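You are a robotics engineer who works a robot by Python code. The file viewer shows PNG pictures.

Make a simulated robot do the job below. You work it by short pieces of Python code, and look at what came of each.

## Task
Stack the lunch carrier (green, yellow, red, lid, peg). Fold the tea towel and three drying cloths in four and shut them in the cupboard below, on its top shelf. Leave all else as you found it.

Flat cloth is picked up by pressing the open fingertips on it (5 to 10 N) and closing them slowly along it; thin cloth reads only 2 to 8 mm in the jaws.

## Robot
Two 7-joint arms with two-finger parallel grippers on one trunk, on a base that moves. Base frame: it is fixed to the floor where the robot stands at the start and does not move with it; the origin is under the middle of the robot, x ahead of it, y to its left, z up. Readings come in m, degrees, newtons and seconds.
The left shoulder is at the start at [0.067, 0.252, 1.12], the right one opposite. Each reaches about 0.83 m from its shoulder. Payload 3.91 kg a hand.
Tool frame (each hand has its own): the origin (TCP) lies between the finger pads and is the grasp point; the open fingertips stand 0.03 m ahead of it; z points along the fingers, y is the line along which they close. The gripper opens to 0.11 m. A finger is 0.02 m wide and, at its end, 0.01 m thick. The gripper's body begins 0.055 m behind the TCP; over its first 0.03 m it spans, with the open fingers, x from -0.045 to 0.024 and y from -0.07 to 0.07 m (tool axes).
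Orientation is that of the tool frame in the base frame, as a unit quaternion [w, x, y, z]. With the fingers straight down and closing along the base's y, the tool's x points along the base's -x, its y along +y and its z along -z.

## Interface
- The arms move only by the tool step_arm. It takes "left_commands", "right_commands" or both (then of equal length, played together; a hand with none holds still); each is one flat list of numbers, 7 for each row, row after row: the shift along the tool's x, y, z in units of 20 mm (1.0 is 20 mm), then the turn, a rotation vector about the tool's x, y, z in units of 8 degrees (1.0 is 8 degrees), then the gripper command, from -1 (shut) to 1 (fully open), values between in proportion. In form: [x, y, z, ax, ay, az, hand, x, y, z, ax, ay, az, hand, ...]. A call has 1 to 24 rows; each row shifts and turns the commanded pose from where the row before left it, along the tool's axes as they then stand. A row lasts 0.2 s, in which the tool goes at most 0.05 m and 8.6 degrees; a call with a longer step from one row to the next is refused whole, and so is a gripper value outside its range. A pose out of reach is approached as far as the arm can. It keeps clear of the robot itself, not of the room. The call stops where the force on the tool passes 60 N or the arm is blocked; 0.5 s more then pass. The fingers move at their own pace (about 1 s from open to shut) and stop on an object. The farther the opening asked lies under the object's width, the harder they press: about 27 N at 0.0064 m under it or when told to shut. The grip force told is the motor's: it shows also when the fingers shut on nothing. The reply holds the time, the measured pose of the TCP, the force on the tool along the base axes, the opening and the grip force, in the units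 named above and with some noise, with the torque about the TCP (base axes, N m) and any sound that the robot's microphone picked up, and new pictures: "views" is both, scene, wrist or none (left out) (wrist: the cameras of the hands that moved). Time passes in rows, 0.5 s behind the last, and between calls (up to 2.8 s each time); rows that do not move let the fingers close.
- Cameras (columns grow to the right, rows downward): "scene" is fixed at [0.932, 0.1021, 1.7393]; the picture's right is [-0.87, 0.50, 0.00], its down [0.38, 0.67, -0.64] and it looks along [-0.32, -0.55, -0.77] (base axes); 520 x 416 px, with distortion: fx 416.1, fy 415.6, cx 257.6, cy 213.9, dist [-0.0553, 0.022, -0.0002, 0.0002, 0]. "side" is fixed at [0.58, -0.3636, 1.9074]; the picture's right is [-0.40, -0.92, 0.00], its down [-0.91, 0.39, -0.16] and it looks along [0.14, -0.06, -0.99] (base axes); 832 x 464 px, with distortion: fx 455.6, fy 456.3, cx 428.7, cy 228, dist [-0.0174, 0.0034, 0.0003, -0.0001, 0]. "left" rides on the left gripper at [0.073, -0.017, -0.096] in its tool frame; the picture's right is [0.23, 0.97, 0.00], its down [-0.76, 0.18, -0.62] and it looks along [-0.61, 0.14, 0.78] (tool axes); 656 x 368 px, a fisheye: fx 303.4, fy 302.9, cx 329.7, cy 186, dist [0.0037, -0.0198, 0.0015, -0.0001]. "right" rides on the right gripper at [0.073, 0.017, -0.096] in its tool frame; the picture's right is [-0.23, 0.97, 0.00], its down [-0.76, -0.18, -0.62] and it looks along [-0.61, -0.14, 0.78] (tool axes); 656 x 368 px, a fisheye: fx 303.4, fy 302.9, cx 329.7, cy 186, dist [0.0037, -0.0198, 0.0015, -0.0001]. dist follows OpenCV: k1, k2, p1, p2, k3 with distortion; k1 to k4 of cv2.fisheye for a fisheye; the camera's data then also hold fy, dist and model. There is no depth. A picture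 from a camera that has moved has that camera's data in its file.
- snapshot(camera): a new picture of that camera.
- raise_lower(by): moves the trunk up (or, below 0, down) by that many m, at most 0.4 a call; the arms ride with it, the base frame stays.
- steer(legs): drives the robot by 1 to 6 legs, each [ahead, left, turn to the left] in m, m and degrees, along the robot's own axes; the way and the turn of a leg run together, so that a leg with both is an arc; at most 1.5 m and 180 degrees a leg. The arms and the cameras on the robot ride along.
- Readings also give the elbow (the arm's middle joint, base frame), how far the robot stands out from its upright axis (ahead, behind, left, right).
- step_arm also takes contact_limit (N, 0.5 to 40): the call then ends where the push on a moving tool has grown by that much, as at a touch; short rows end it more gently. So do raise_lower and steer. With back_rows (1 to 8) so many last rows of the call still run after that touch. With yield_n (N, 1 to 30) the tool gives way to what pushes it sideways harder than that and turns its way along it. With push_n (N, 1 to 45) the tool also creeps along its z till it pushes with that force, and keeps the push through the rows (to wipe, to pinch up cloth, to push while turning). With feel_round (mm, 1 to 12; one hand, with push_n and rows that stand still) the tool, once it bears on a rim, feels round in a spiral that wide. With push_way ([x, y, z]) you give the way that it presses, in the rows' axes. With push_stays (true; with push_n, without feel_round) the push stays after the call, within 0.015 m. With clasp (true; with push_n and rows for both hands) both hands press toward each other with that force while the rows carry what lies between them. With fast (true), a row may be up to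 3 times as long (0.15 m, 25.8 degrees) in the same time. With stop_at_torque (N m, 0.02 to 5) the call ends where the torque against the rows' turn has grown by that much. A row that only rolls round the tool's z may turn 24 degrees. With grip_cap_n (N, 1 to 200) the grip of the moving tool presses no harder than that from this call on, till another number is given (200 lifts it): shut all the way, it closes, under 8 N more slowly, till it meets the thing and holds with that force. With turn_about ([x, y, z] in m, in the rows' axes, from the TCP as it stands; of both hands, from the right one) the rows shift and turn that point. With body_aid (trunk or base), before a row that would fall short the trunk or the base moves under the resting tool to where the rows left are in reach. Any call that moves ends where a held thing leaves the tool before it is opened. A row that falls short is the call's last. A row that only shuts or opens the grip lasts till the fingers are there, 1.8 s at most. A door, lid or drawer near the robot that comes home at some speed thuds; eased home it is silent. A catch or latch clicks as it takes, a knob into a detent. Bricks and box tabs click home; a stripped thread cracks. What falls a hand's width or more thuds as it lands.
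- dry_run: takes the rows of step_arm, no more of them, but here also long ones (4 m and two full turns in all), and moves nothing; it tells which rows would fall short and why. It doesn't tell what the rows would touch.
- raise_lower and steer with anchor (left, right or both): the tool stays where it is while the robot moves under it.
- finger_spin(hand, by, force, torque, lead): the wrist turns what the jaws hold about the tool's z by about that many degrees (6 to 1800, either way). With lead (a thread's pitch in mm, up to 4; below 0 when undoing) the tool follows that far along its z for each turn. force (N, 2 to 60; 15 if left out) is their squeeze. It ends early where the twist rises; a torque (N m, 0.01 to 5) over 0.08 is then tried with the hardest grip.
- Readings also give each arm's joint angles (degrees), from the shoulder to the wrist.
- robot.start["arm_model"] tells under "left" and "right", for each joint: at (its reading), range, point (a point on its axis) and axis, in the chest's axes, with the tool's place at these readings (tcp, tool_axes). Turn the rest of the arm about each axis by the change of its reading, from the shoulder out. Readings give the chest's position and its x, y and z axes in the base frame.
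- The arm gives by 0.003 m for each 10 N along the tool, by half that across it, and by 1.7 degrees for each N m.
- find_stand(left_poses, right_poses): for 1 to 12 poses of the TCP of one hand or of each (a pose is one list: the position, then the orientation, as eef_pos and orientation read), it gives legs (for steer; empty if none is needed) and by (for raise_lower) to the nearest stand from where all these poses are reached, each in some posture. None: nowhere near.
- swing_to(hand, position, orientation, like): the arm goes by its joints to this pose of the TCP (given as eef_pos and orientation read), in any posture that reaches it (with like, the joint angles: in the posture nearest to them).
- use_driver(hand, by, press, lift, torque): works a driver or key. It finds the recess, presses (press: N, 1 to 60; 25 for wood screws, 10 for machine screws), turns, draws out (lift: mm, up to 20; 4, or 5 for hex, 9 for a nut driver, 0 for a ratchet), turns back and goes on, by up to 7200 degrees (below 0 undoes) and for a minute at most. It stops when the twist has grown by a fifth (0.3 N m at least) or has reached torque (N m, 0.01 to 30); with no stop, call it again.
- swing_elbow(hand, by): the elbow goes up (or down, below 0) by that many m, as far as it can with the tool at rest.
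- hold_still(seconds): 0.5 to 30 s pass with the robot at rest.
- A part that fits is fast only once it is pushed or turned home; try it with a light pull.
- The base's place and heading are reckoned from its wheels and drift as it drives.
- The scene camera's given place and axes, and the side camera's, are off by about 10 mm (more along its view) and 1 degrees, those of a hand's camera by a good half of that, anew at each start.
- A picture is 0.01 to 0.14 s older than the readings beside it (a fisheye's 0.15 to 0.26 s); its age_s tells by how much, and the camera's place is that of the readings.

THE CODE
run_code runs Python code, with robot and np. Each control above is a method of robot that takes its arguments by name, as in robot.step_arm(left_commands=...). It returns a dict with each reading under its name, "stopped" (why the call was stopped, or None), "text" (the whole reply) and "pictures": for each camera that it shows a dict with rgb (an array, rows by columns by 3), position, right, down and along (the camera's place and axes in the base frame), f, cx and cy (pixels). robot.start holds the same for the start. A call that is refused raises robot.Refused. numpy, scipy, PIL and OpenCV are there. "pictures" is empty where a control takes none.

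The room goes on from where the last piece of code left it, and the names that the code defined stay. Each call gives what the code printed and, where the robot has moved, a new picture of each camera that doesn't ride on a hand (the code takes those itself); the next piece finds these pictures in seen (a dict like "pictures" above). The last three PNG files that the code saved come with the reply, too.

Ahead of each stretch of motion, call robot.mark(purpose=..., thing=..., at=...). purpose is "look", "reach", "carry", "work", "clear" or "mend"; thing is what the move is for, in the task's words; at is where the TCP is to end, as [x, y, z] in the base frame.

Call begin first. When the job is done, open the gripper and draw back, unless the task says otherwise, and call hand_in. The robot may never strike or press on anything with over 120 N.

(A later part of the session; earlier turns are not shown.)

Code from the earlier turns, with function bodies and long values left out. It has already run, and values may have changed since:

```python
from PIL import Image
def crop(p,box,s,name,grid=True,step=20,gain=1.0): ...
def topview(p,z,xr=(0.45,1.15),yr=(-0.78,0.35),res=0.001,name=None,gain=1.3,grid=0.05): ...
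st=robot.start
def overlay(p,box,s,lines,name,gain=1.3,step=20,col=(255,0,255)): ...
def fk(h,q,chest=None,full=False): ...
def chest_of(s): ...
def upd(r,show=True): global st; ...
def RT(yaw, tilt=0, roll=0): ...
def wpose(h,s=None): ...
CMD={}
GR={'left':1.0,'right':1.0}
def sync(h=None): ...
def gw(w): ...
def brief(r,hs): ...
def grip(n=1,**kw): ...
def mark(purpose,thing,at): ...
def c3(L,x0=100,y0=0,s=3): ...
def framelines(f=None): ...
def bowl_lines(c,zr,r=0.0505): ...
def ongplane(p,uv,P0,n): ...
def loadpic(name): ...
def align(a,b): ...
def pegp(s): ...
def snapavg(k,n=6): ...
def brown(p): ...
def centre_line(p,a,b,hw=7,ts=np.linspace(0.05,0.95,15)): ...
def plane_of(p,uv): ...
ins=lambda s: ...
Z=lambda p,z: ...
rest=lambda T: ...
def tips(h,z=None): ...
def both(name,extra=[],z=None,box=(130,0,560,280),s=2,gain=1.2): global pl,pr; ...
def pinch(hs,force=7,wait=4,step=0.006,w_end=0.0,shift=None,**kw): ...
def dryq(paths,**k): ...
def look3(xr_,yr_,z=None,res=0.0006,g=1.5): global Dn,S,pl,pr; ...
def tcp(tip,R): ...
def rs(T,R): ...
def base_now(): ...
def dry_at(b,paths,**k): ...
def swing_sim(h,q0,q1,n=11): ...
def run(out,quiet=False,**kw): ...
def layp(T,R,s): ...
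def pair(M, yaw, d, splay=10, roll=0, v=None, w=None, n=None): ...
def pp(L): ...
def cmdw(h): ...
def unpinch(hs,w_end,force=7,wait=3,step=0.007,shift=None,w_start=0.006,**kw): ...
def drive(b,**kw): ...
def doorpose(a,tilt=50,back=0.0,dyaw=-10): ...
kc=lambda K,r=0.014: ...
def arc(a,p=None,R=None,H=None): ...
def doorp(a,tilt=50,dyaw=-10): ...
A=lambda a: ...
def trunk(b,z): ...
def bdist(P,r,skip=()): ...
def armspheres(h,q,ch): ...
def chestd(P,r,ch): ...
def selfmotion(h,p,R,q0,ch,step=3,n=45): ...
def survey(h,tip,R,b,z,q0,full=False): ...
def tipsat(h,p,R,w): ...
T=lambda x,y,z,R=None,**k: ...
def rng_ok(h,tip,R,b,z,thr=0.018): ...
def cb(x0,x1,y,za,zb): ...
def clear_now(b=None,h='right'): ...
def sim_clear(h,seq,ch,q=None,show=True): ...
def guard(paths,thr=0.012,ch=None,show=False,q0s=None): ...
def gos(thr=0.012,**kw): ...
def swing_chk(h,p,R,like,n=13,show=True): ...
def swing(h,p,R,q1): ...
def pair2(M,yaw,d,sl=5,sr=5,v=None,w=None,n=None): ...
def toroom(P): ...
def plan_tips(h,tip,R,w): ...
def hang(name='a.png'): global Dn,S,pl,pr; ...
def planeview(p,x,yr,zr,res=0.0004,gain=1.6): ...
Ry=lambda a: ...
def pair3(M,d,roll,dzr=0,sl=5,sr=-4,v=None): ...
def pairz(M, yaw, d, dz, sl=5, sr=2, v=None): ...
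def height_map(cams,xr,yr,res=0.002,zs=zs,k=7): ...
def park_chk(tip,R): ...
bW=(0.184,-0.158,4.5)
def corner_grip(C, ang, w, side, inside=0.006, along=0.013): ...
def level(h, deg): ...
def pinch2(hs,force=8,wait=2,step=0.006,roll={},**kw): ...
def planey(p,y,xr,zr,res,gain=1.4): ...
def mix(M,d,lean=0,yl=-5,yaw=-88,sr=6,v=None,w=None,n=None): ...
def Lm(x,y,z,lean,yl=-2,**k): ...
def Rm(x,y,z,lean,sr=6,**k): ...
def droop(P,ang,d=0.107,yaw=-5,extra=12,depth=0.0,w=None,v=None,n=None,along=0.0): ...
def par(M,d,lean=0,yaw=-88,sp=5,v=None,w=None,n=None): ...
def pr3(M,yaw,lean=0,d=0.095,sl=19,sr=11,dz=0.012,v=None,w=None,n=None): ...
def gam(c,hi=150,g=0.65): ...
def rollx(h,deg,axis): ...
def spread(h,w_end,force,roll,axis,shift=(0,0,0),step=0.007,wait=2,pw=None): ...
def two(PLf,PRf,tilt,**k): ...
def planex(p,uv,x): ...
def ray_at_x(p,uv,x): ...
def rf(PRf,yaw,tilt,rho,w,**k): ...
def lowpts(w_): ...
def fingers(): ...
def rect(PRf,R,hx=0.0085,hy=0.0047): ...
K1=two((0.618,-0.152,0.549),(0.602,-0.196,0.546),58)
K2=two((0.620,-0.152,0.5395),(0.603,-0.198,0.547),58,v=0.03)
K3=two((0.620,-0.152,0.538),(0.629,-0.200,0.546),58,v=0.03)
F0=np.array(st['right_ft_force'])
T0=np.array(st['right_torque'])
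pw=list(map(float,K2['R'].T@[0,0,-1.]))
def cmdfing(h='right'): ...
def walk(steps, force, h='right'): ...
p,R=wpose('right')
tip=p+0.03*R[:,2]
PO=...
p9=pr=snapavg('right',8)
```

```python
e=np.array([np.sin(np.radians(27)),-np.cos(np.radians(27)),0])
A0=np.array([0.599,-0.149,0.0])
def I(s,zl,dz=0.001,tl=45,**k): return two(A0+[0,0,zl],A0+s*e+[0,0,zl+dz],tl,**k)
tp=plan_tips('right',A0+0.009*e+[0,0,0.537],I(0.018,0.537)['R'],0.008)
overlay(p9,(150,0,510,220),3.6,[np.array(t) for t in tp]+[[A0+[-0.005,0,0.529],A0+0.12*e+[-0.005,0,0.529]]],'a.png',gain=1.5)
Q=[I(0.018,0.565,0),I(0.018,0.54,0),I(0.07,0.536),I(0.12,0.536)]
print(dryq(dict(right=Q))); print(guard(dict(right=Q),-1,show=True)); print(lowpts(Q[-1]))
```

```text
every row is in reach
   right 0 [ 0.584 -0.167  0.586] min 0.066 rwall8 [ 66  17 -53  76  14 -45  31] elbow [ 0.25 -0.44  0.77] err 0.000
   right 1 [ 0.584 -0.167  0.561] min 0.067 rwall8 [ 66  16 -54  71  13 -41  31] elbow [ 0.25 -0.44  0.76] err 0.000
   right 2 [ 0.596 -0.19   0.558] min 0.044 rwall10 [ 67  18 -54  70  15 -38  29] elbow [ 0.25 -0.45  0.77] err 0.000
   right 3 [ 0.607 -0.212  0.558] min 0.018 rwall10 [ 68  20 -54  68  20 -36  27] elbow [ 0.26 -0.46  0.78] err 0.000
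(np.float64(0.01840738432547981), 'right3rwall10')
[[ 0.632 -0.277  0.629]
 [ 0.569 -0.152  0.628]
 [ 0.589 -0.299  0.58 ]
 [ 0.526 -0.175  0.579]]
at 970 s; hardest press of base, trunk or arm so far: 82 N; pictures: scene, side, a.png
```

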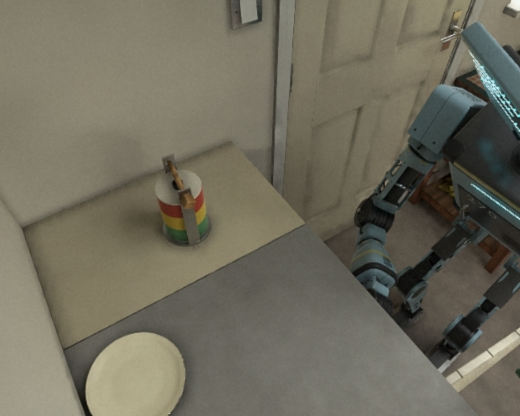

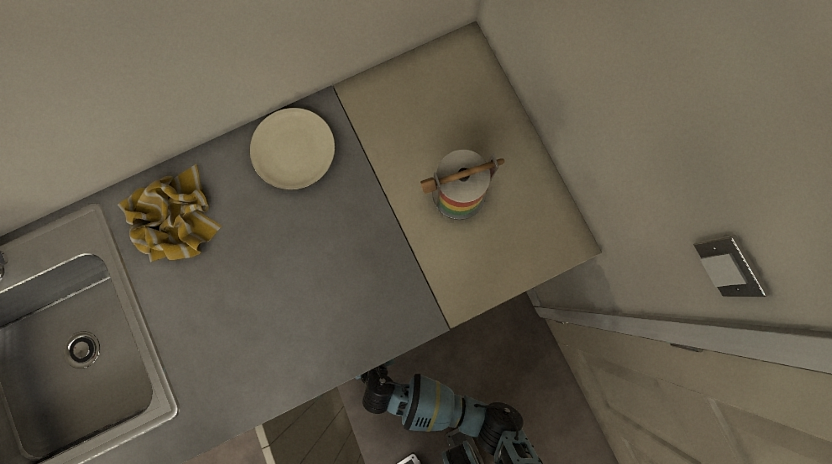

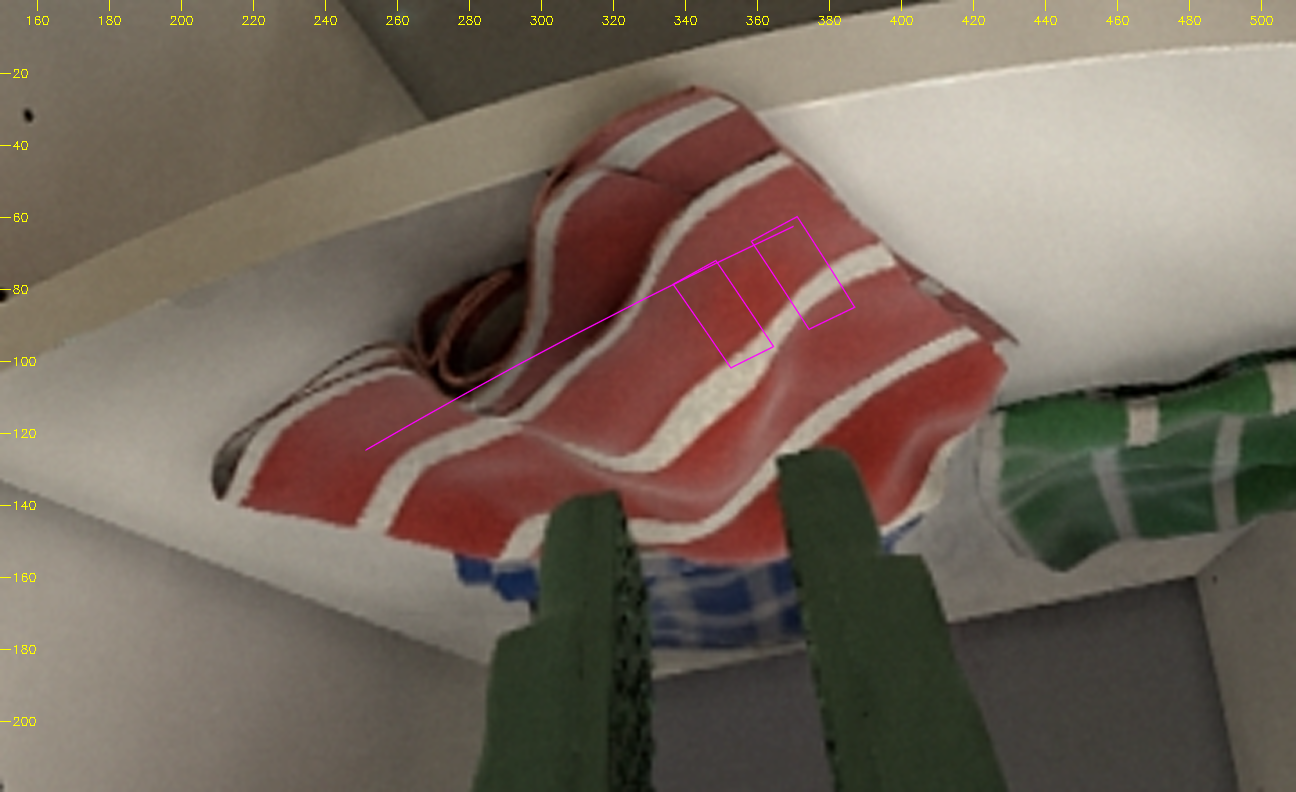

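```python
e=np.array([np.sin(np.radians(20)),-np.cos(np.radians(20)),0]); A0=np.array([0.602,-0.147,0.0])
Q=[I(0.023,0.567,0),I(0.023,0.5385,0.0008,v=0.05)]
print(guard(dict(right=Q+[I(0.12,0.536)]),-1,show=True))
mark('mend','red drying cloth',I(0.12,0.536)['p'])
r=gos(right=Q,v=0.1)
F0=np.array(st['right_ft_force']); T0=np.array(st['right_torque'])
r=walk([((0,0,0),(0,0,0),3),((0,0,0),0.045*e+[0,0,0.0003],8)],5)
print(np.array(st['right_ft_force'])-F0,np.array(st['right_torque'])-T0)
pr=snapavg('right',4)
Image.fromarray(gam(crop(pr,(60,0,600,260),2.4,None,step=50))).save('a.png')
```

```text
right 0 [ 0.586 -0.165  0.588] min 0.077 rwall8 [ 65  14 -51  76   6 -49  39] elbow [ 0.24 -0.43  0.76] err 0.000
   right 1 [ 0.586 -0.164  0.56 ] min 0.075 shelf14 [ 65  12 -52  70   2 -46  40] elbow [ 0.24 -0.42  0.76] err 0.000
   right 2 [ 0.603 -0.21   0.558] min 0.035 rwall14 [ 65  18 -51  70  10 -41  36] elbow [ 0.25 -0.45  0.77] err 0.000
(np.float64(0.034930734967571965), 'right2rwall14')
clearance 0.075 right1shelf14
right pos [ 0.5854 -0.1659  0.5603] z [ 0.67  0.21 -0.71] y [-0.34  0.94 -0.04] w 0.0133 gf 0.1 F [-3.0, -2.2, 4.4] T [0.11, -0.54, 0.06] q [ 65  10 -53  69   1 -47  41] elbow [0.2439, -0.403, 0.7591]
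  > right joints allow a turn about the tool's z of: [110.0, -290.0]
  > hardest press of base, trunk or arm so far: 82 N
  > stops so far: 2
right pos [ 0.5934 -0.1855  0.56  ] z [ 0.67  0.23 -0.7 ] y [-0.34  0.94 -0.02] w 0.0581 gf 0.0 F [-1.9, 0.7, 4.5] T [0.01, -0.63, 0.11] q [ 65  12 -52  69   4 -45  39] elbow [0.2451, -0.4171, 0.76]
  > right joints allow a turn about the tool's z of: [120.0, -300.0]
  > hardest press of base, trunk or arm so far: 82 N
  > stops so far: 2
Rf [ 0.6252 -0.2107  0.5397] Lf [ 0.6019 -0.1468  0.538 ]
[1.1 2.9 0.1] [-0.1  -0.09  0.05]
at 974 s; hardest press of base, trunk or arm so far: 82 N; pictures: scene, side, a.png
```

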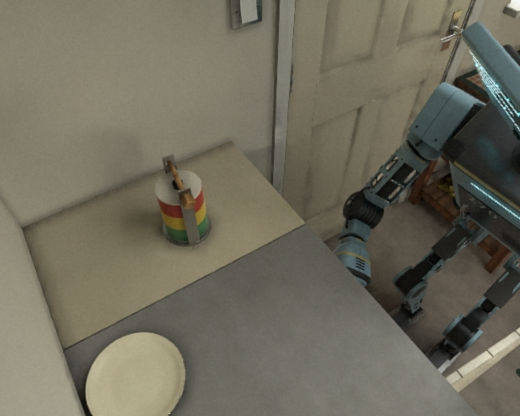

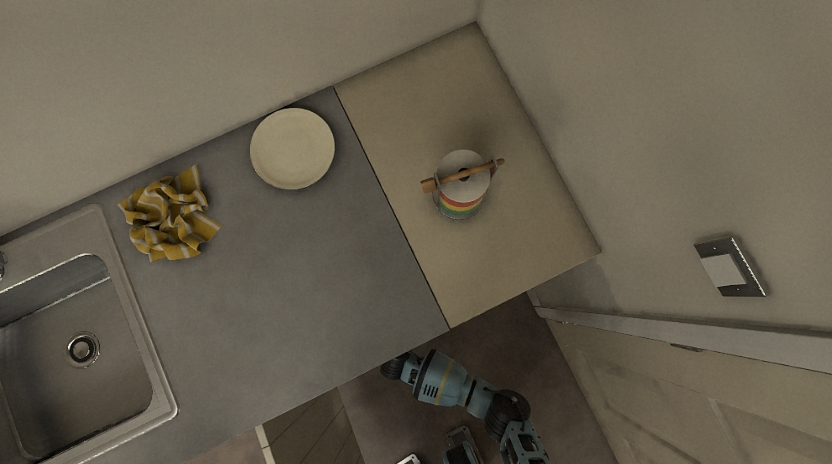

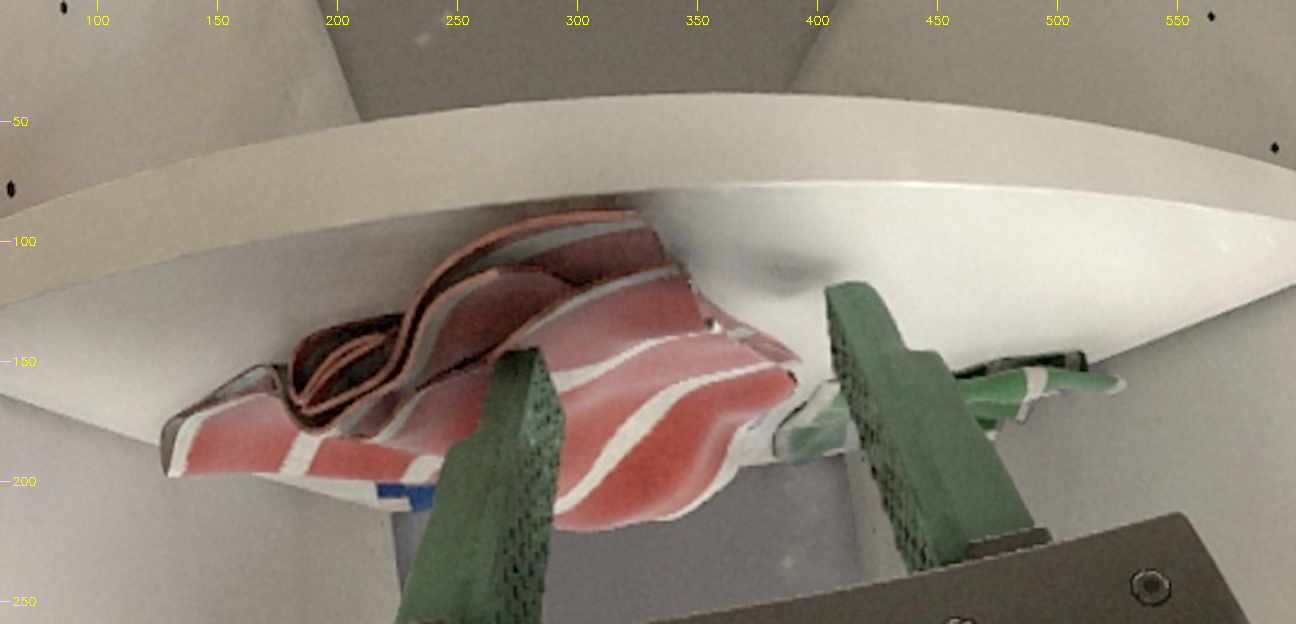

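```python
r=walk([((0,0,0.007),(0,0,0),2),((0,0,0),-0.044*e,7)],4)
pr=snapavg('right',3); a=gam(crop(pr,(120,40,520,230),3,None,step=50))
r=walk([((0,0,-0.006),(0,0,0),1),((0,0,-0.003),(0,0,0.0015),2),((0,0,0),(0,0,0),3)],5)
print(np.array(st['right_ft_force']),np.array(st['right_torque']))
pr=snapavg('right',3)
Image.fromarray(np.vstack([a,gam(crop(pr,(120,40,520,230),3,None,step=50))])).save('a.png')
```

```text
right pos [ 0.5885 -0.172   0.5636] z [ 0.61  0.38 -0.7 ] y [-0.33  0.92  0.22] w 0.0141 gf 0.1 F [-1.9, -2.8, 4.2] T [0.17, -0.52, -0.01] q [ 65  14 -50  70  18 -38  37] elbow [0.2441, -0.425, 0.7609]
  > right joints allow a turn about the tool's z of: [120.0, -320.0]
  > hardest press of base, trunk or arm so far: 82 N
  > stops so far: 2
Rf [ 0.6108 -0.1715  0.5401] Lf [ 0.6027 -0.1494  0.5454]
Traceback (most recent call last):
  File "code352", line 4, in <module>
    r=walk([((0,0,-0.006),(0,0,0),1),((0,0,-0.003),(0,0,0.0015),2),((0,0,0),(0,0,0),3)],5)
  File "code348", line 13, in walk
    if force: r=run({h:L},push_n=force,push_way=list(map(float,L[0][1].T@[0,0,-1.])))
                ~~~^^^^^^^^^^^^^^^^^^^^^^^^^^^^^^^^^^^^^^^^^^^^^^^^^^^^^^^^^^^^^^^^^^
  File "code80", line 6, in run
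    r=_run(out,quiet,**kw)
  File "code17", line 65, in run
    r=robot.step_arm(**{h+'_commands':[float(x) for x in rows[h][a:b].ravel()] for h in rows},**kw); upd(r,False)
Refused: row 1 steps farther than a row can; nothing moved
at 977 s; hardest press of base, trunk or arm so far: 82 N; pictures: scene, side
```

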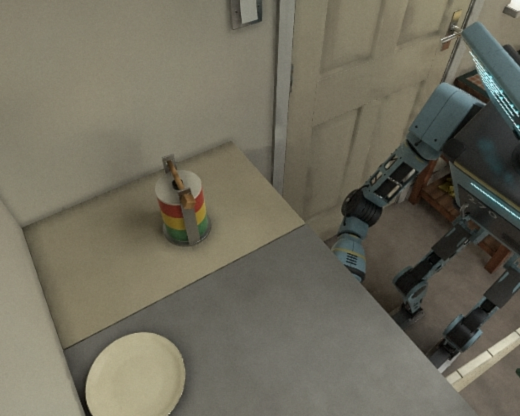

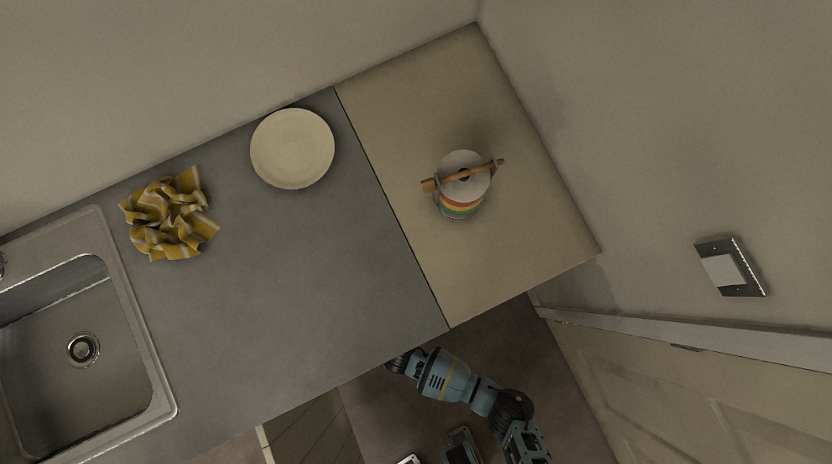

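```python
r=walk([((0,0,-0.0088),(0,0,0.0012),5),((0,0,0),(0,0,0),3)],5)
print(np.array(st['right_ft_force']),np.array(st['right_torque']))
pr=snapavg('right',3)
Image.fromarray(np.vstack([a,gam(crop(pr,(120,40,520,230),3,None,step=50))])).save('a.png')
```

```text
right pos [ 0.5847 -0.1621  0.5585] z [ 0.71  0.12 -0.69] y [-0.33  0.92 -0.18] w 0.0141 gf 0.1 F [-3.0, -1.1, 5.8] T [0.3, -0.49, 0.2] q [ 65   7 -54  67  -8 -51  41] elbow [0.242, -0.3859, 0.7569]
  > left_mean force: [-0.1, -1.48, -0.03]
  > right_mean force: [-3.15, -1.03, 5.63]
  > right joints allow a turn about the tool's z of: [110.0, -280.0]
  > hardest press of base, trunk or arm so far: 82 N
  > stops so far: 2
Rf [ 0.61   -0.1697  0.5399] Lf [ 0.602  -0.1474  0.5355]
[-3.  -1.1  5.8] [ 0.3  -0.49  0.2 ]
at 979 s; hardest press of base, trunk or arm so far: 82 N; pictures: scene, side, a.png
```

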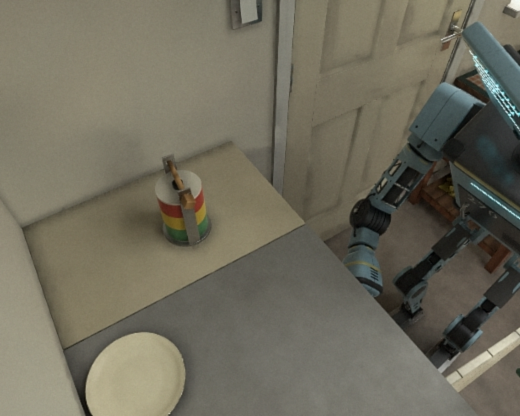

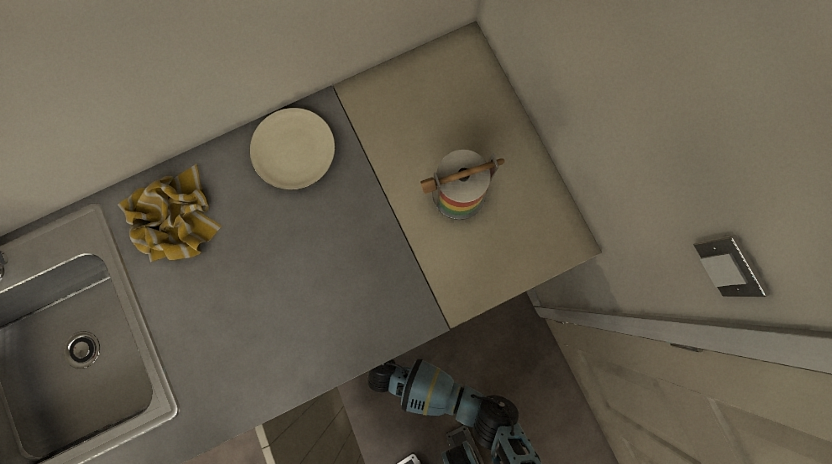

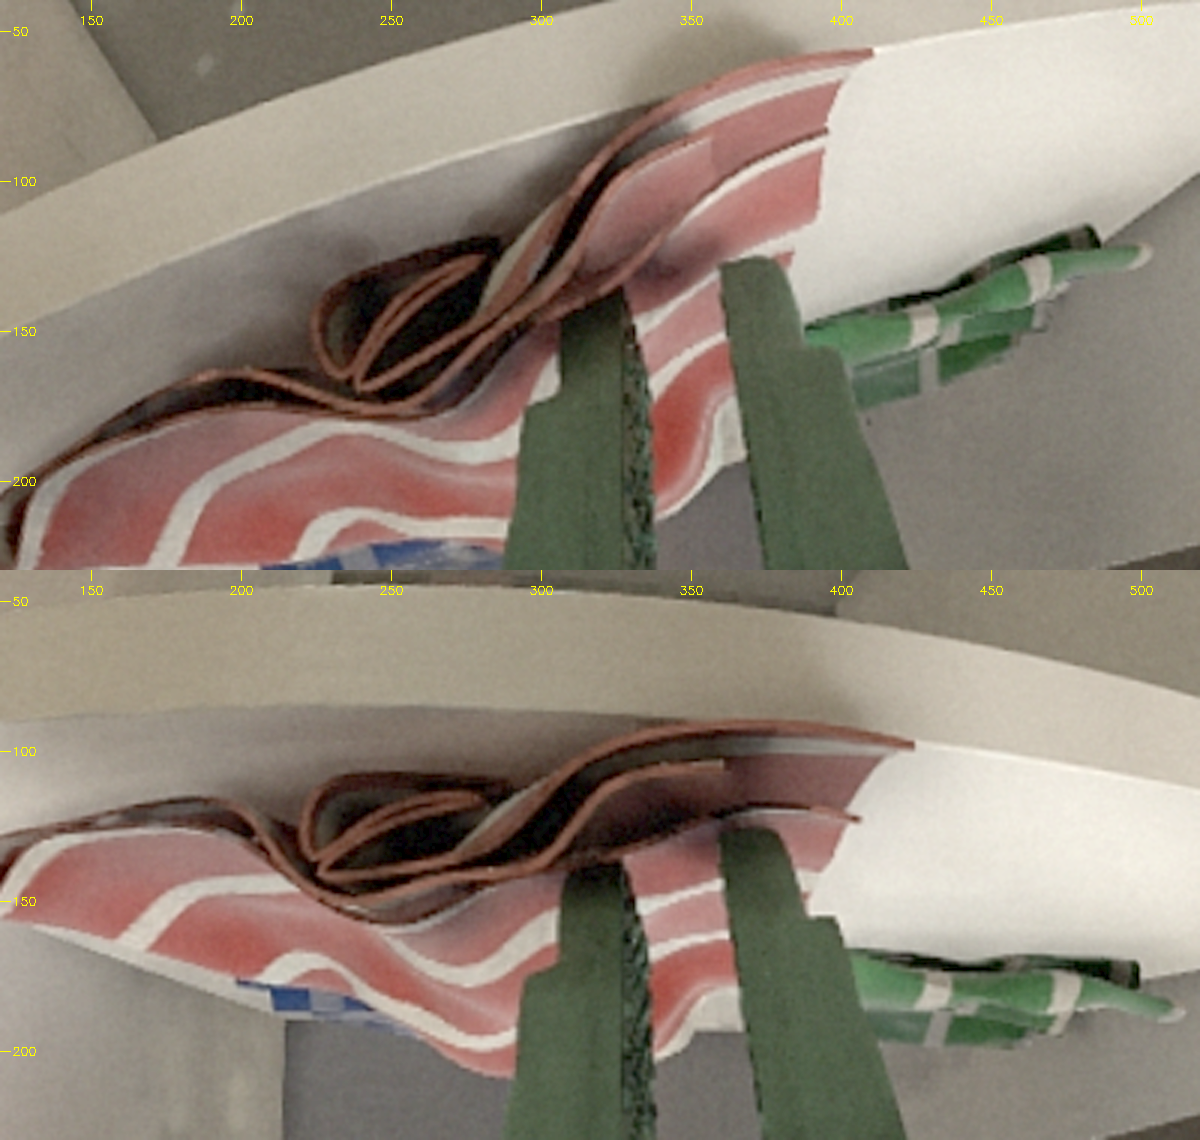

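```python
r=walk([((0,0,0),(0,0,0.0015),1),((0,0,0),0.03*e,6)],5)
print(np.array(st['right_ft_force']),np.array(st['right_torque']))
pr=snapavg('right',3)
Image.fromarray(gam(crop(pr,(80,40,520,230),3,None,step=50))).save('a.png')
```

```text
right pos [ 0.5901 -0.1771  0.5592] z [ 0.69  0.17 -0.7 ] y [-0.34  0.93 -0.11] w 0.0435 gf 0.1 F [-2.7, -0.1, 7.1] T [0.25, -0.57, 0.18] q [ 65  10 -52  68  -3 -48  39] elbow [0.241, -0.4019, 0.757]
  > right joints allow a turn about the tool's z of: [110.0, -290.0]
  > hardest press of base, trunk or arm so far: 82 N
  > stops so far: 2
Rf [ 0.62   -0.197   0.5411] Lf [ 0.6018 -0.147   0.5352]
[-2.7 -0.1  7.1] [ 0.25 -0.57  0.18]
at 980 s; hardest press of base, trunk or arm so far: 82 N; pictures: scene, side, a.png
```

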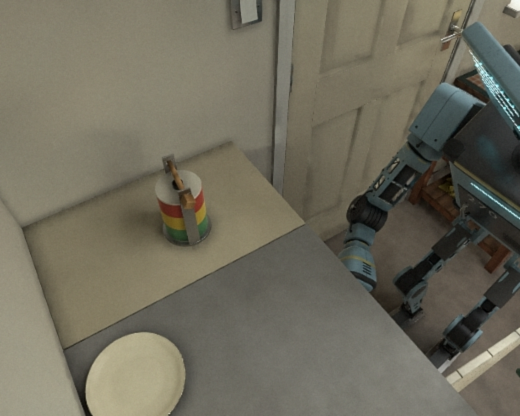

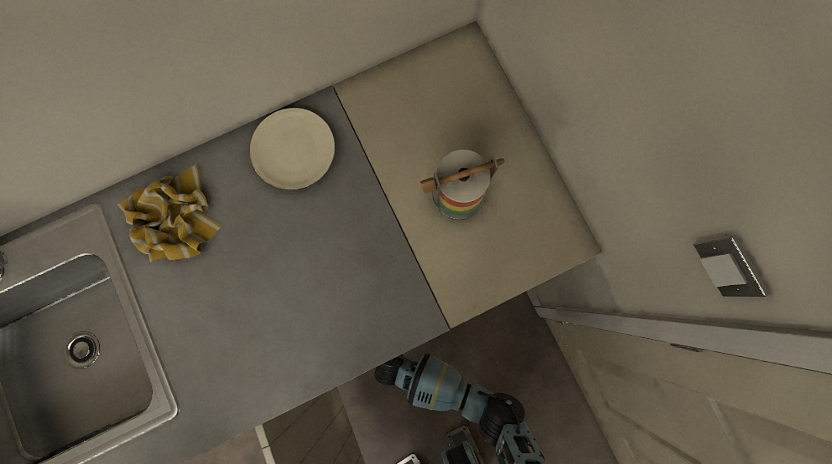

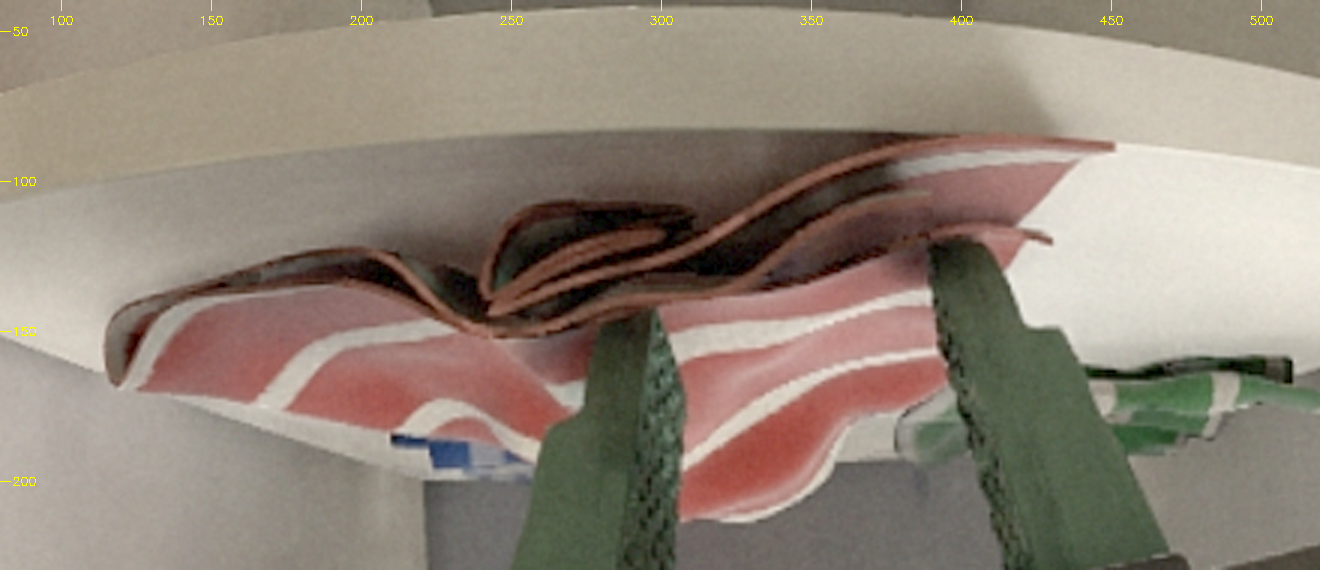

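```python
Lf,Rf,tl=cmdfing(); s0=np.linalg.norm((Rf-Lf)[:2])
e2=np.array([np.sin(np.radians(-2)),-np.cos(np.radians(-2)),0]); dl=np.array([0.026,0.0,0])
r=walk([((0,0,0),0.04*e,6),(dl,dl+0.105*e2-(s0+0.04)*e,9)],5)
sync()
p,R=wpose('right'); tip=p+0.03*R[:,2]
mark('clear','red drying cloth',tcp((0.375,-0.11,0.635),RT(15,42)))
PO=[T(tip[0]-0.002,tip[1],tip[2]+0.02,R,v=0.06),T(0.60,-0.19,0.595,RT(3,43),w=0.08),T(0.55,-0.17,0.615,RT(6,42),w=0.07)]
r=gos(right=PO,v=0.12)
p10=pr=snapavg('right',8)
Image.fromarray(gam(crop(pr,(150,0,510,220),3.6,None,step=20))).save('a.png')
Image.fromarray(gam(topview(pr,0.531,(0.54,0.82),(-0.35,0.0),0.0004,None,gain=1.0))).save('b.png')
```

```text
right pos [ 0.6042 -0.1982  0.5583] z [ 0.7  -0.06 -0.71] y [ 0.04  1.   -0.05] w 0.0958 gf 0.0 F [-3.5, -2.5, 6.3] T [0.61, -0.51, 0.31] q [ 64   2 -44  62 -17 -56  57] elbow [0.2369, -0.3619, 0.7549]
  > right joints allow a turn about the tool's z of: [110.0, -290.0]
  > hardest press of base, trunk or arm so far: 82 N
  > stops so far: 2
Rf [ 0.6235 -0.2528  0.5398] Lf [ 0.6272 -0.1472  0.5343]
clearance 0.060 right2counter10
right pos [ 0.5303 -0.1722  0.6331] z [ 0.66  0.05 -0.75] y [-0.09  1.   -0.01] w 0.0703 gf 0.0 F [-1.3, -1.7, -3.1] T [0.2, -0.39, 0.17] q [ 57   8 -45  92  -8 -74  47] elbow [0.2051, -0.3981, 0.735]
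  > right joints allow a turn about the tool's z of: [80.0, -300.0]
  > hardest press of base, trunk or arm so far: 82 N
  > stops so far: 2
at 987 s; hardest press of base, trunk or arm so far: 82 N; pictures: scene, side, a.png, b.png
```

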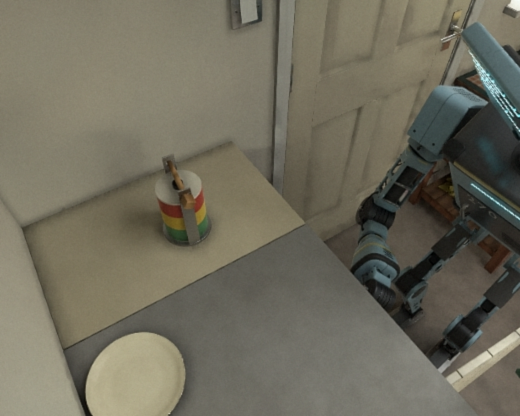

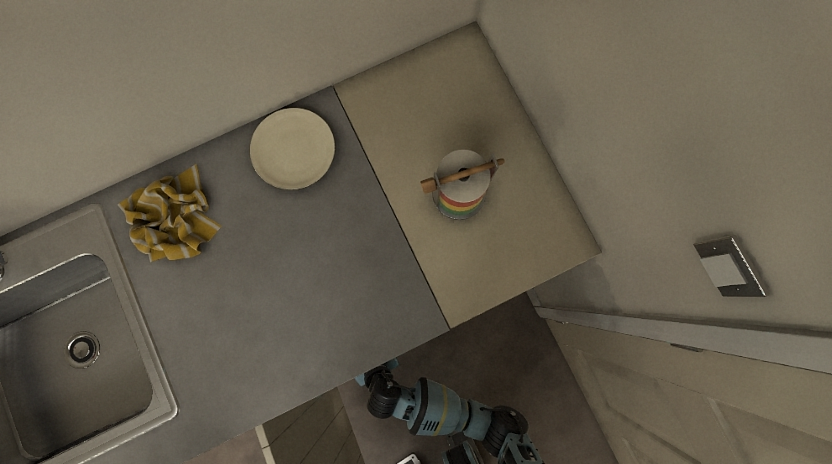

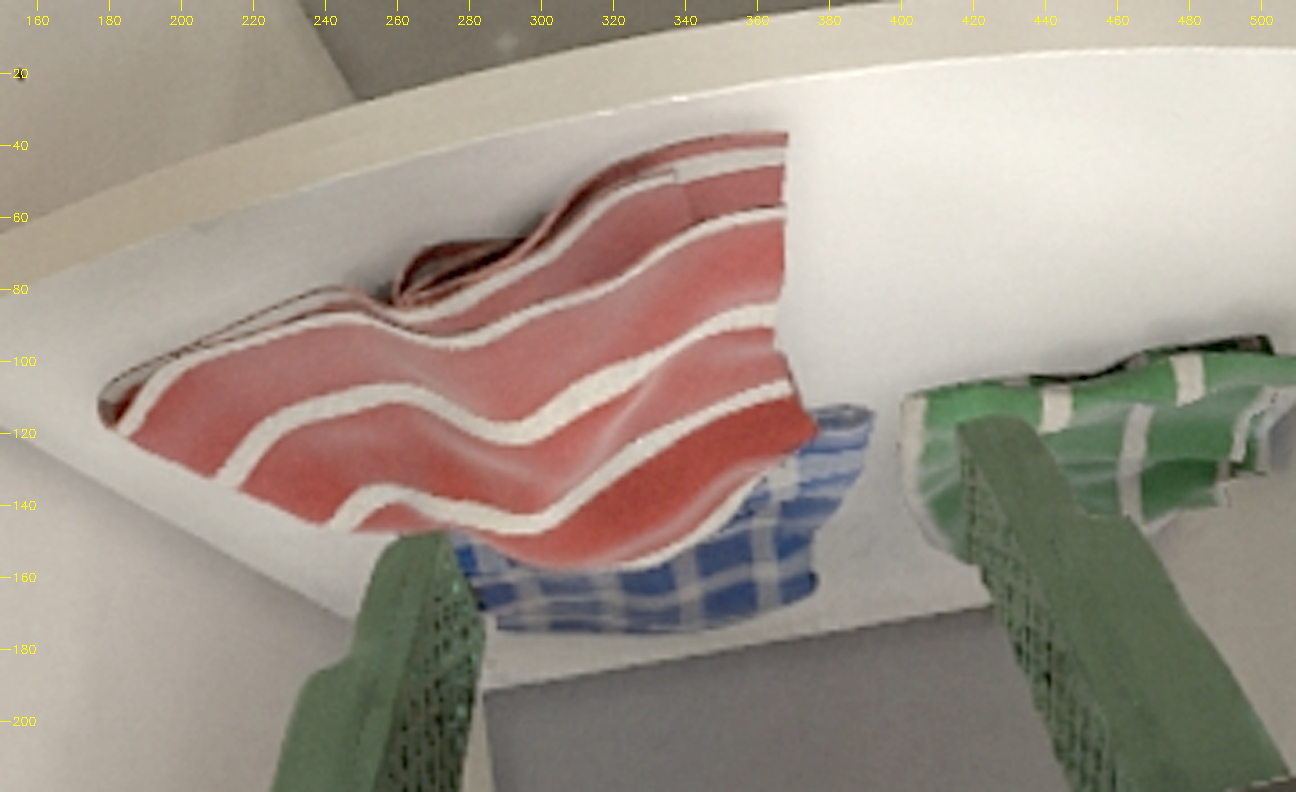

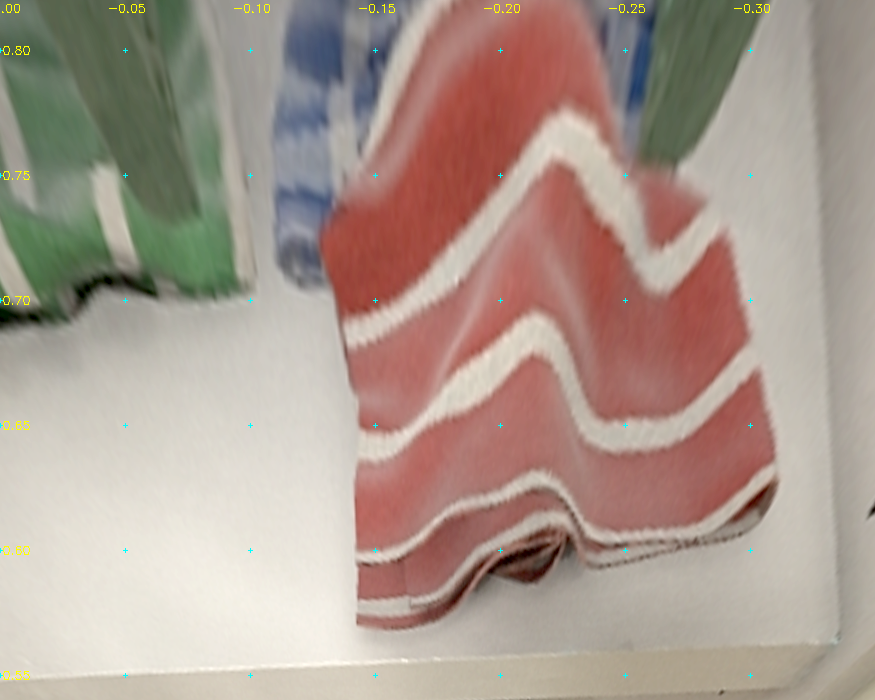

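```python
PO=[T(0.48,-0.13,0.63,RT(10,42)),T(0.375,-0.11,0.635,RT(15,42))]
r=gos(right=PO,v=0.2)
r=robot.raise_lower(by=float(1.212-chest_of(st)[0][2])); upd(r,False); sync(); print('leant' in r['text'], r['stopped'], chest_of(st)[0]); brief(r,['right','left'])
Dn=snapavg('side',8)
Image.fromarray(gam(topview(Dn,0.915,(0.82,1.10),(-0.06,0.24),0.0003,None,gain=1.0),hi=170,g=0.8)).save('a.png')
```

```text
clearance 0.084 right0counter10
right pos [ 0.3564 -0.1138  0.6542] z [ 0.65  0.16 -0.75] y [-0.25  0.97 -0.01] w 0.0703 gf 0.1 F [-1.6, -1.3, -2.9] T [0.2, -0.41, 0.1] q [ 43   7 -59 115 -21 -87  49] elbow [0.1228, -0.3989, 0.7058]
  > right joints allow a turn about the tool's z of: [60.0, -310.0]
  > hardest press of base, trunk or arm so far: 82 N
  > stops so far: 2
False None [-0.0319 -0.1449  1.2119]
right pos [ 0.3559 -0.1136  0.8203] z [ 0.64  0.16 -0.75] y [-0.26  0.97 -0.01] w 0.0703 gf 0.0 F [-1.3, -1.4, -2.8] T [0.21, -0.37, 0.12] q [ 36   8 -60 109 -14 -85  52] elbow [0.1252, -0.4051, 0.8912]
left pos [0.3833 0.1446 1.1959] z [ 0.12 -0.45 -0.89] y [ 0.96  0.27 -0.  ] w 0.03 gf 0.0 F [-0.2, -1.1, 0.1] T [0.16, -0.02, 0.07] q [  88   47  -31  103  100 -111  -25] elbow [0.166, 0.3641, 1.1469]
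  > hardest press of base, trunk or arm so far: 82 N
  > stops so far: 2
at 991 s; hardest press of base, trunk or arm so far: 82 N; pictures: scene, side, a.png
```

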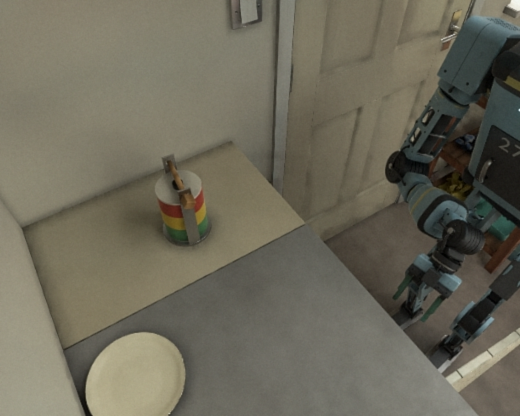

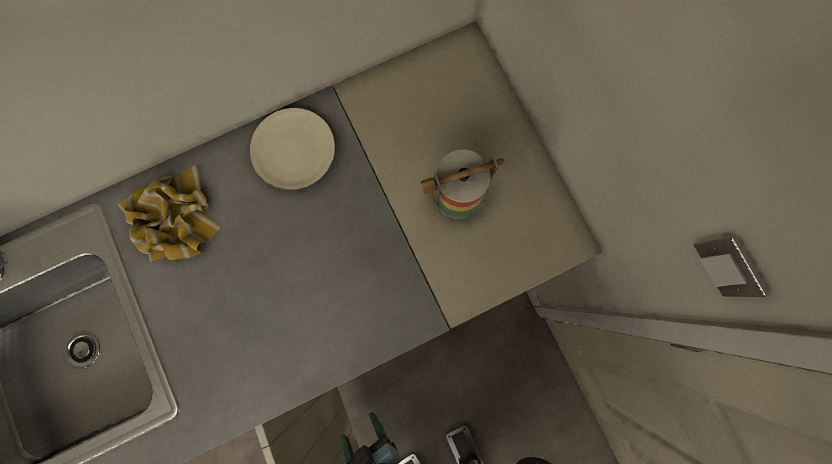

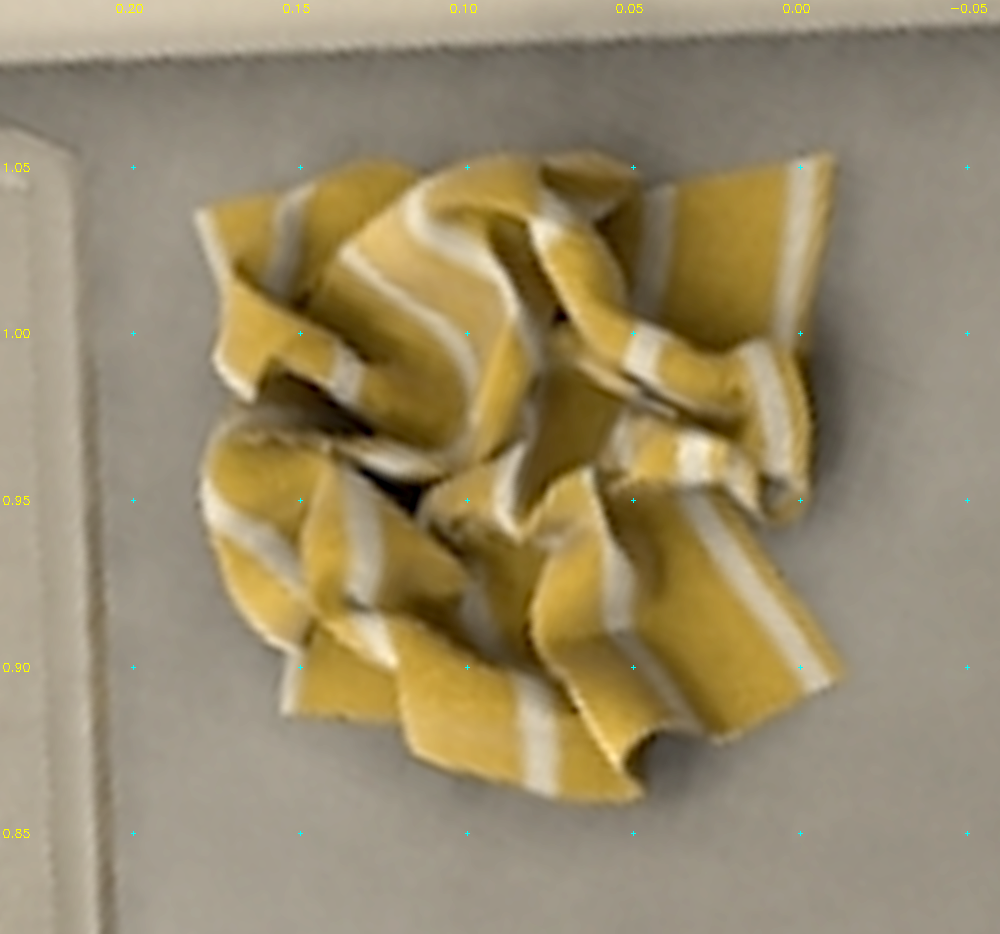

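```python
CA=np.array([0.8965,-0.0128,0]); 
def grip_perp(C,head,side,w=0.03,inside=0.008,along=0.02):
    e=np.array([np.cos(np.radians(head)),np.sin(np.radians(head)),0]); h=side*np.array([-e[1],e[0],0])
    return np.array([C[0],C[1],0.])+along*e+(inside+w/2)*h
gA=grip_perp(CA,29,1); print(gA)
for yaw,tl in [(29,35),(29,42),(20,35),(20,42),(29,28),(10,35)]:
    print(yaw,tl,rng_ok('left',gA+[0,0,0.917],RT(yaw,tl),bW,1.212))
print(base_now(),bW)
qr,d=swing_chk('right',tcp((0.385,-0.2,1.06),RT(101,12)),RT(101,12),[114,8,-90,88,100,-85,-18])
```

```text
[0.9028 0.017  0.    ]
29 35 best 0.045 counter11 j3 -144..6 j2 -5..-21 j4 46 elbow [0.54 0.07 1.23]..[ 0.49 -0.    1.06]
29 42 best 0.027 counter11 j3 -144..0 j2 -5..-21 j4 52 elbow [0.54 0.08 1.23]..[ 0.47 -0.    1.03]
20 35 best 0.045 counter11 j3 -145..10 j2 -2..-22 j4 52 elbow [0.54 0.09 1.24]..[ 0.48 -0.01  1.04]
20 42 best 0.027 counter11 j3 -144..0 j2 -1..-19 j4 59 elbow [0.54 0.1  1.25]..[0.47 0.   1.01]
29 28 best 0.053 counter11 j3 -144..16 j2 -6..-22 j4 36 elbow [0.54 0.07 1.22]..[0.51 0.   1.09]
10 35 best 0.045 counter11 j3 -146..12 j2 0..-22 j4 57 elbow [0.54 0.11 1.25]..[ 0.48 -0.    1.03]
[-0.05   -0.1648  5.7303] (0.184, -0.158, 4.5)
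  0.00 [ 0.353 -0.094  0.823] [ 0.64  0.16 -0.75] elbow [ 0.13 -0.4   0.89] 0.094 door13
  0.08 [ 0.365 -0.086  0.836] [ 0.6   0.22 -0.77] elbow [ 0.16 -0.41  0.91] 0.081 counter15
  0.17 [ 0.376 -0.083  0.85 ] [ 0.55  0.26 -0.8 ] elbow [ 0.19 -0.42  0.93] 0.066 counter15
  0.25 [ 0.385 -0.083  0.865] [ 0.49  0.28 -0.82] elbow [ 0.22 -0.43  0.95] 0.054 counter15
  0.33 [ 0.392 -0.087  0.881] [ 0.44  0.29 -0.85] elbow [ 0.25 -0.44  0.98] 0.045 counter15
  0.42 [ 0.399 -0.095  0.899] [ 0.38  0.29 -0.88] elbow [ 0.28 -0.45  1.01] 0.040 counter15
  0.50 [ 0.403 -0.105  0.92 ] [ 0.32  0.28 -0.9 ] elbow [ 0.29 -0.46  1.04] 0.037 counter15
  0.58 [ 0.406 -0.117  0.942] [ 0.26  0.26 -0.93] elbow [ 0.31 -0.47  1.07] 0.037 counter15
  0.67 [ 0.407 -0.131  0.968] [ 0.2   0.24 -0.95] elbow [ 0.32 -0.48  1.11] 0.047 counter15
  0.75 [ 0.405 -0.145  0.995] [ 0.14  0.22 -0.96] elbow [ 0.33 -0.49  1.14] 0.066 counter15
  0.83 [ 0.401 -0.16   1.025] [ 0.08  0.21 -0.97] elbow [ 0.33 -0.5   1.18] 0.092 counter15
  0.92 [ 0.394 -0.174  1.057] [ 0.02  0.2  -0.98] elbow [ 0.33 -0.51  1.21] 0.123 counter15
  1.00 [ 0.383 -0.187  1.091] [-0.04  0.2  -0.98] elbow [ 0.32 -0.52  1.24] 0.158 counter15
right q1 [116.  34. -86. 109. 102. -84. -19.] err 0.0000 worst 0.037 counter15
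at 991 s; hardest press of base, trunk or arm so far: 82 N; pictures: none, as the robot has not moved
```

```python
RA=RT(29,35)
pL=tcp((0.61,0.0,1.01),RT(30,35)); 
ql,d=swing_chk('left',pL,RT(30,35),[112,5,-92,85,60,-75,125])
pR=tcp((0.36,-0.26,1.07),RT(101,12))
qr,d=swing_chk('right',pR,RT(101,12),[114,30,-90,105,100,-85,-18],show=False)
ch=trunk(bW,1.212)
for h,q in (('left',ql),('right',qr)):
    P_,r_=armspheres(h,q,ch); print(h,bdist(P_,r_),fk(h,q,ch)[0].round(3),P_[4].round(2))
```

```text
0.00 [0.378 0.163 1.194] [ 0.12 -0.45 -0.89] elbow [0.17 0.36 1.15] 0.248 counter15
  0.08 [0.401 0.138 1.179] [ 0.11 -0.43 -0.9 ] elbow [0.18 0.35 1.15] 0.227 counter15
  0.17 [0.422 0.114 1.162] [ 0.11 -0.4  -0.91] elbow [0.2  0.34 1.16] 0.206 counter15
  0.25 [0.442 0.09  1.145] [ 0.11 -0.37 -0.92] elbow [0.21 0.32 1.16] 0.185 counter15
  0.33 [0.459 0.068 1.126] [ 0.11 -0.32 -0.94] elbow [0.23 0.31 1.17] 0.165 counter15
  0.42 [0.475 0.049 1.108] [ 0.13 -0.26 -0.96] elbow [0.24 0.29 1.18] 0.145 counter15
  0.50 [0.491 0.032 1.089] [ 0.16 -0.19 -0.97] elbow [0.25 0.27 1.18] 0.127 counter15
  0.58 [0.506 0.02  1.072] [ 0.19 -0.12 -0.97] elbow [0.26 0.26 1.19] 0.110 counter15
  0.67 [0.521 0.011 1.057] [ 0.24 -0.04 -0.97] elbow [0.27 0.24 1.2 ] 0.094 counter15
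  0.75 [0.537 0.006 1.044] [ 0.29  0.05 -0.96] elbow [0.27 0.22 1.21] 0.082 counter15
  0.83 [0.554 0.004 1.035] [ 0.35  0.13 -0.93] elbow [0.28 0.21 1.22] 0.074 counter15
  0.92 [0.572 0.006 1.031] [ 0.42  0.21 -0.88] elbow [0.28 0.19 1.23] 0.071 counter15
  1.00 [0.591 0.011 1.033] [ 0.5   0.29 -0.82] elbow [0.29 0.17 1.25] 0.073 counter15
left q1 [ 117.   10. -107.   71.   67.  -75.   90.] err 0.0000 worst 0.071 counter15
right q1 [117.  45. -85. 119. 105. -86. -21.] err 0.0000 worst 0.036 counter15
left (np.float64(0.13140954981349087), 'counter12') [ 0.833 -0.017  1.028] [0.53 0.15 1.24]
right (np.float64(0.07162266662359384), 'frame4') [ 0.594 -0.268  1.098] [ 0.52 -0.6   1.24]
at 991 s; hardest press of base, trunk or arm so far: 82 N; pictures: none, as the robot has not moved
```

```python
mark('reach','yellow drying cloth',tcp(gA+[0,0,0.917],RA))
pR=tcp((0.355,-0.235,1.07),RT(101,12))
qr,d=swing_chk('right',pR,RT(101,12),[114,30,-90,105,100,-85,-18],show=False)
r=swing('right',pR,RT(101,12),qr)
r=swing('left',pL,RT(30,35),ql)
r=drive((0.178,-0.158,4.5)); print('leant' in r['text'])
brief(r,['left','right'])
pl=snapavg('left',4); Dn=snapavg('side',4); pr=snapavg('right',2); S=snapavg('scene',2)
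Image.fromarray(crop(pl,(0,0,656,300),2,None,step=50,gain=1.2)).save('a.png')
Image.fromarray(np.hstack([topview(p_,0.911,(0.82,1.10),(-0.08,0.22),0.0005,None,gain=1.3) for p_ in (Dn,pl)])).save('b.png')
```

```text
right q1 [117.  41. -85. 118. 104. -85. -17.] err 0.0000 worst 0.041 counter15
right pos [ 0.356  -0.2406  1.0986] z [-0.04  0.2  -0.98] y [-0.98 -0.19  0.  ] w 0.0703 gf 0.0 F [-0.2, -0.3, -0.2] T [0.03, -0.02, 0.01] q [117  41 -85 118 104 -85 -17] elbow [0.2999, -0.5602, 1.2489]
  > hardest press of base, trunk or arm so far: 82 N
  > stops so far: 2
left pos [ 0.5947 -0.009   1.0339] z [ 0.5   0.29 -0.82] y [-0.5   0.86 -0.  ] w 0.03 gf 0.0 F [0.9, 1.0, 1.2] T [-0.17, 0.18, -0.03] q [ 114   11 -103   71   64  -78   90] elbow [0.2861, 0.1771, 1.233]
  > hardest press of base, trunk or arm so far: 82 N
  > stops so far: 2
stopped None base [ 0.171  -0.1556  4.6303]
  > hardest press of base, trunk or arm so far: 82 N
  > stops so far: 2
False
left pos [ 0.8196 -0.0133  1.0349] z [ 0.5   0.28 -0.82] y [-0.48  0.87 -0.  ] w 0.03 gf 0.1 F [1.0, 1.0, 1.4] T [-0.18, 0.21, -0.01] q [ 114   11 -103   70   64  -78   89] elbow [0.5139, 0.1781, 1.233]
right pos [ 0.5763 -0.2412  1.099 ] z [-0.04  0.2  -0.98] y [-0.99 -0.17  0.  ] w 0.0703 gf 0.0 F [-0.3, 0.0, -0.1] T [0.0, -0.03, 0.01] q [117  41 -85 118 104 -85 -17] elbow [0.514, -0.5577, 1.248]
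  > hardest press of base, trunk or arm so far: 82 N
  > stops so far: 2
at 1001 s; hardest press of base, trunk or arm so far: 82 N; pictures: scene, side, a.png, b.png
```

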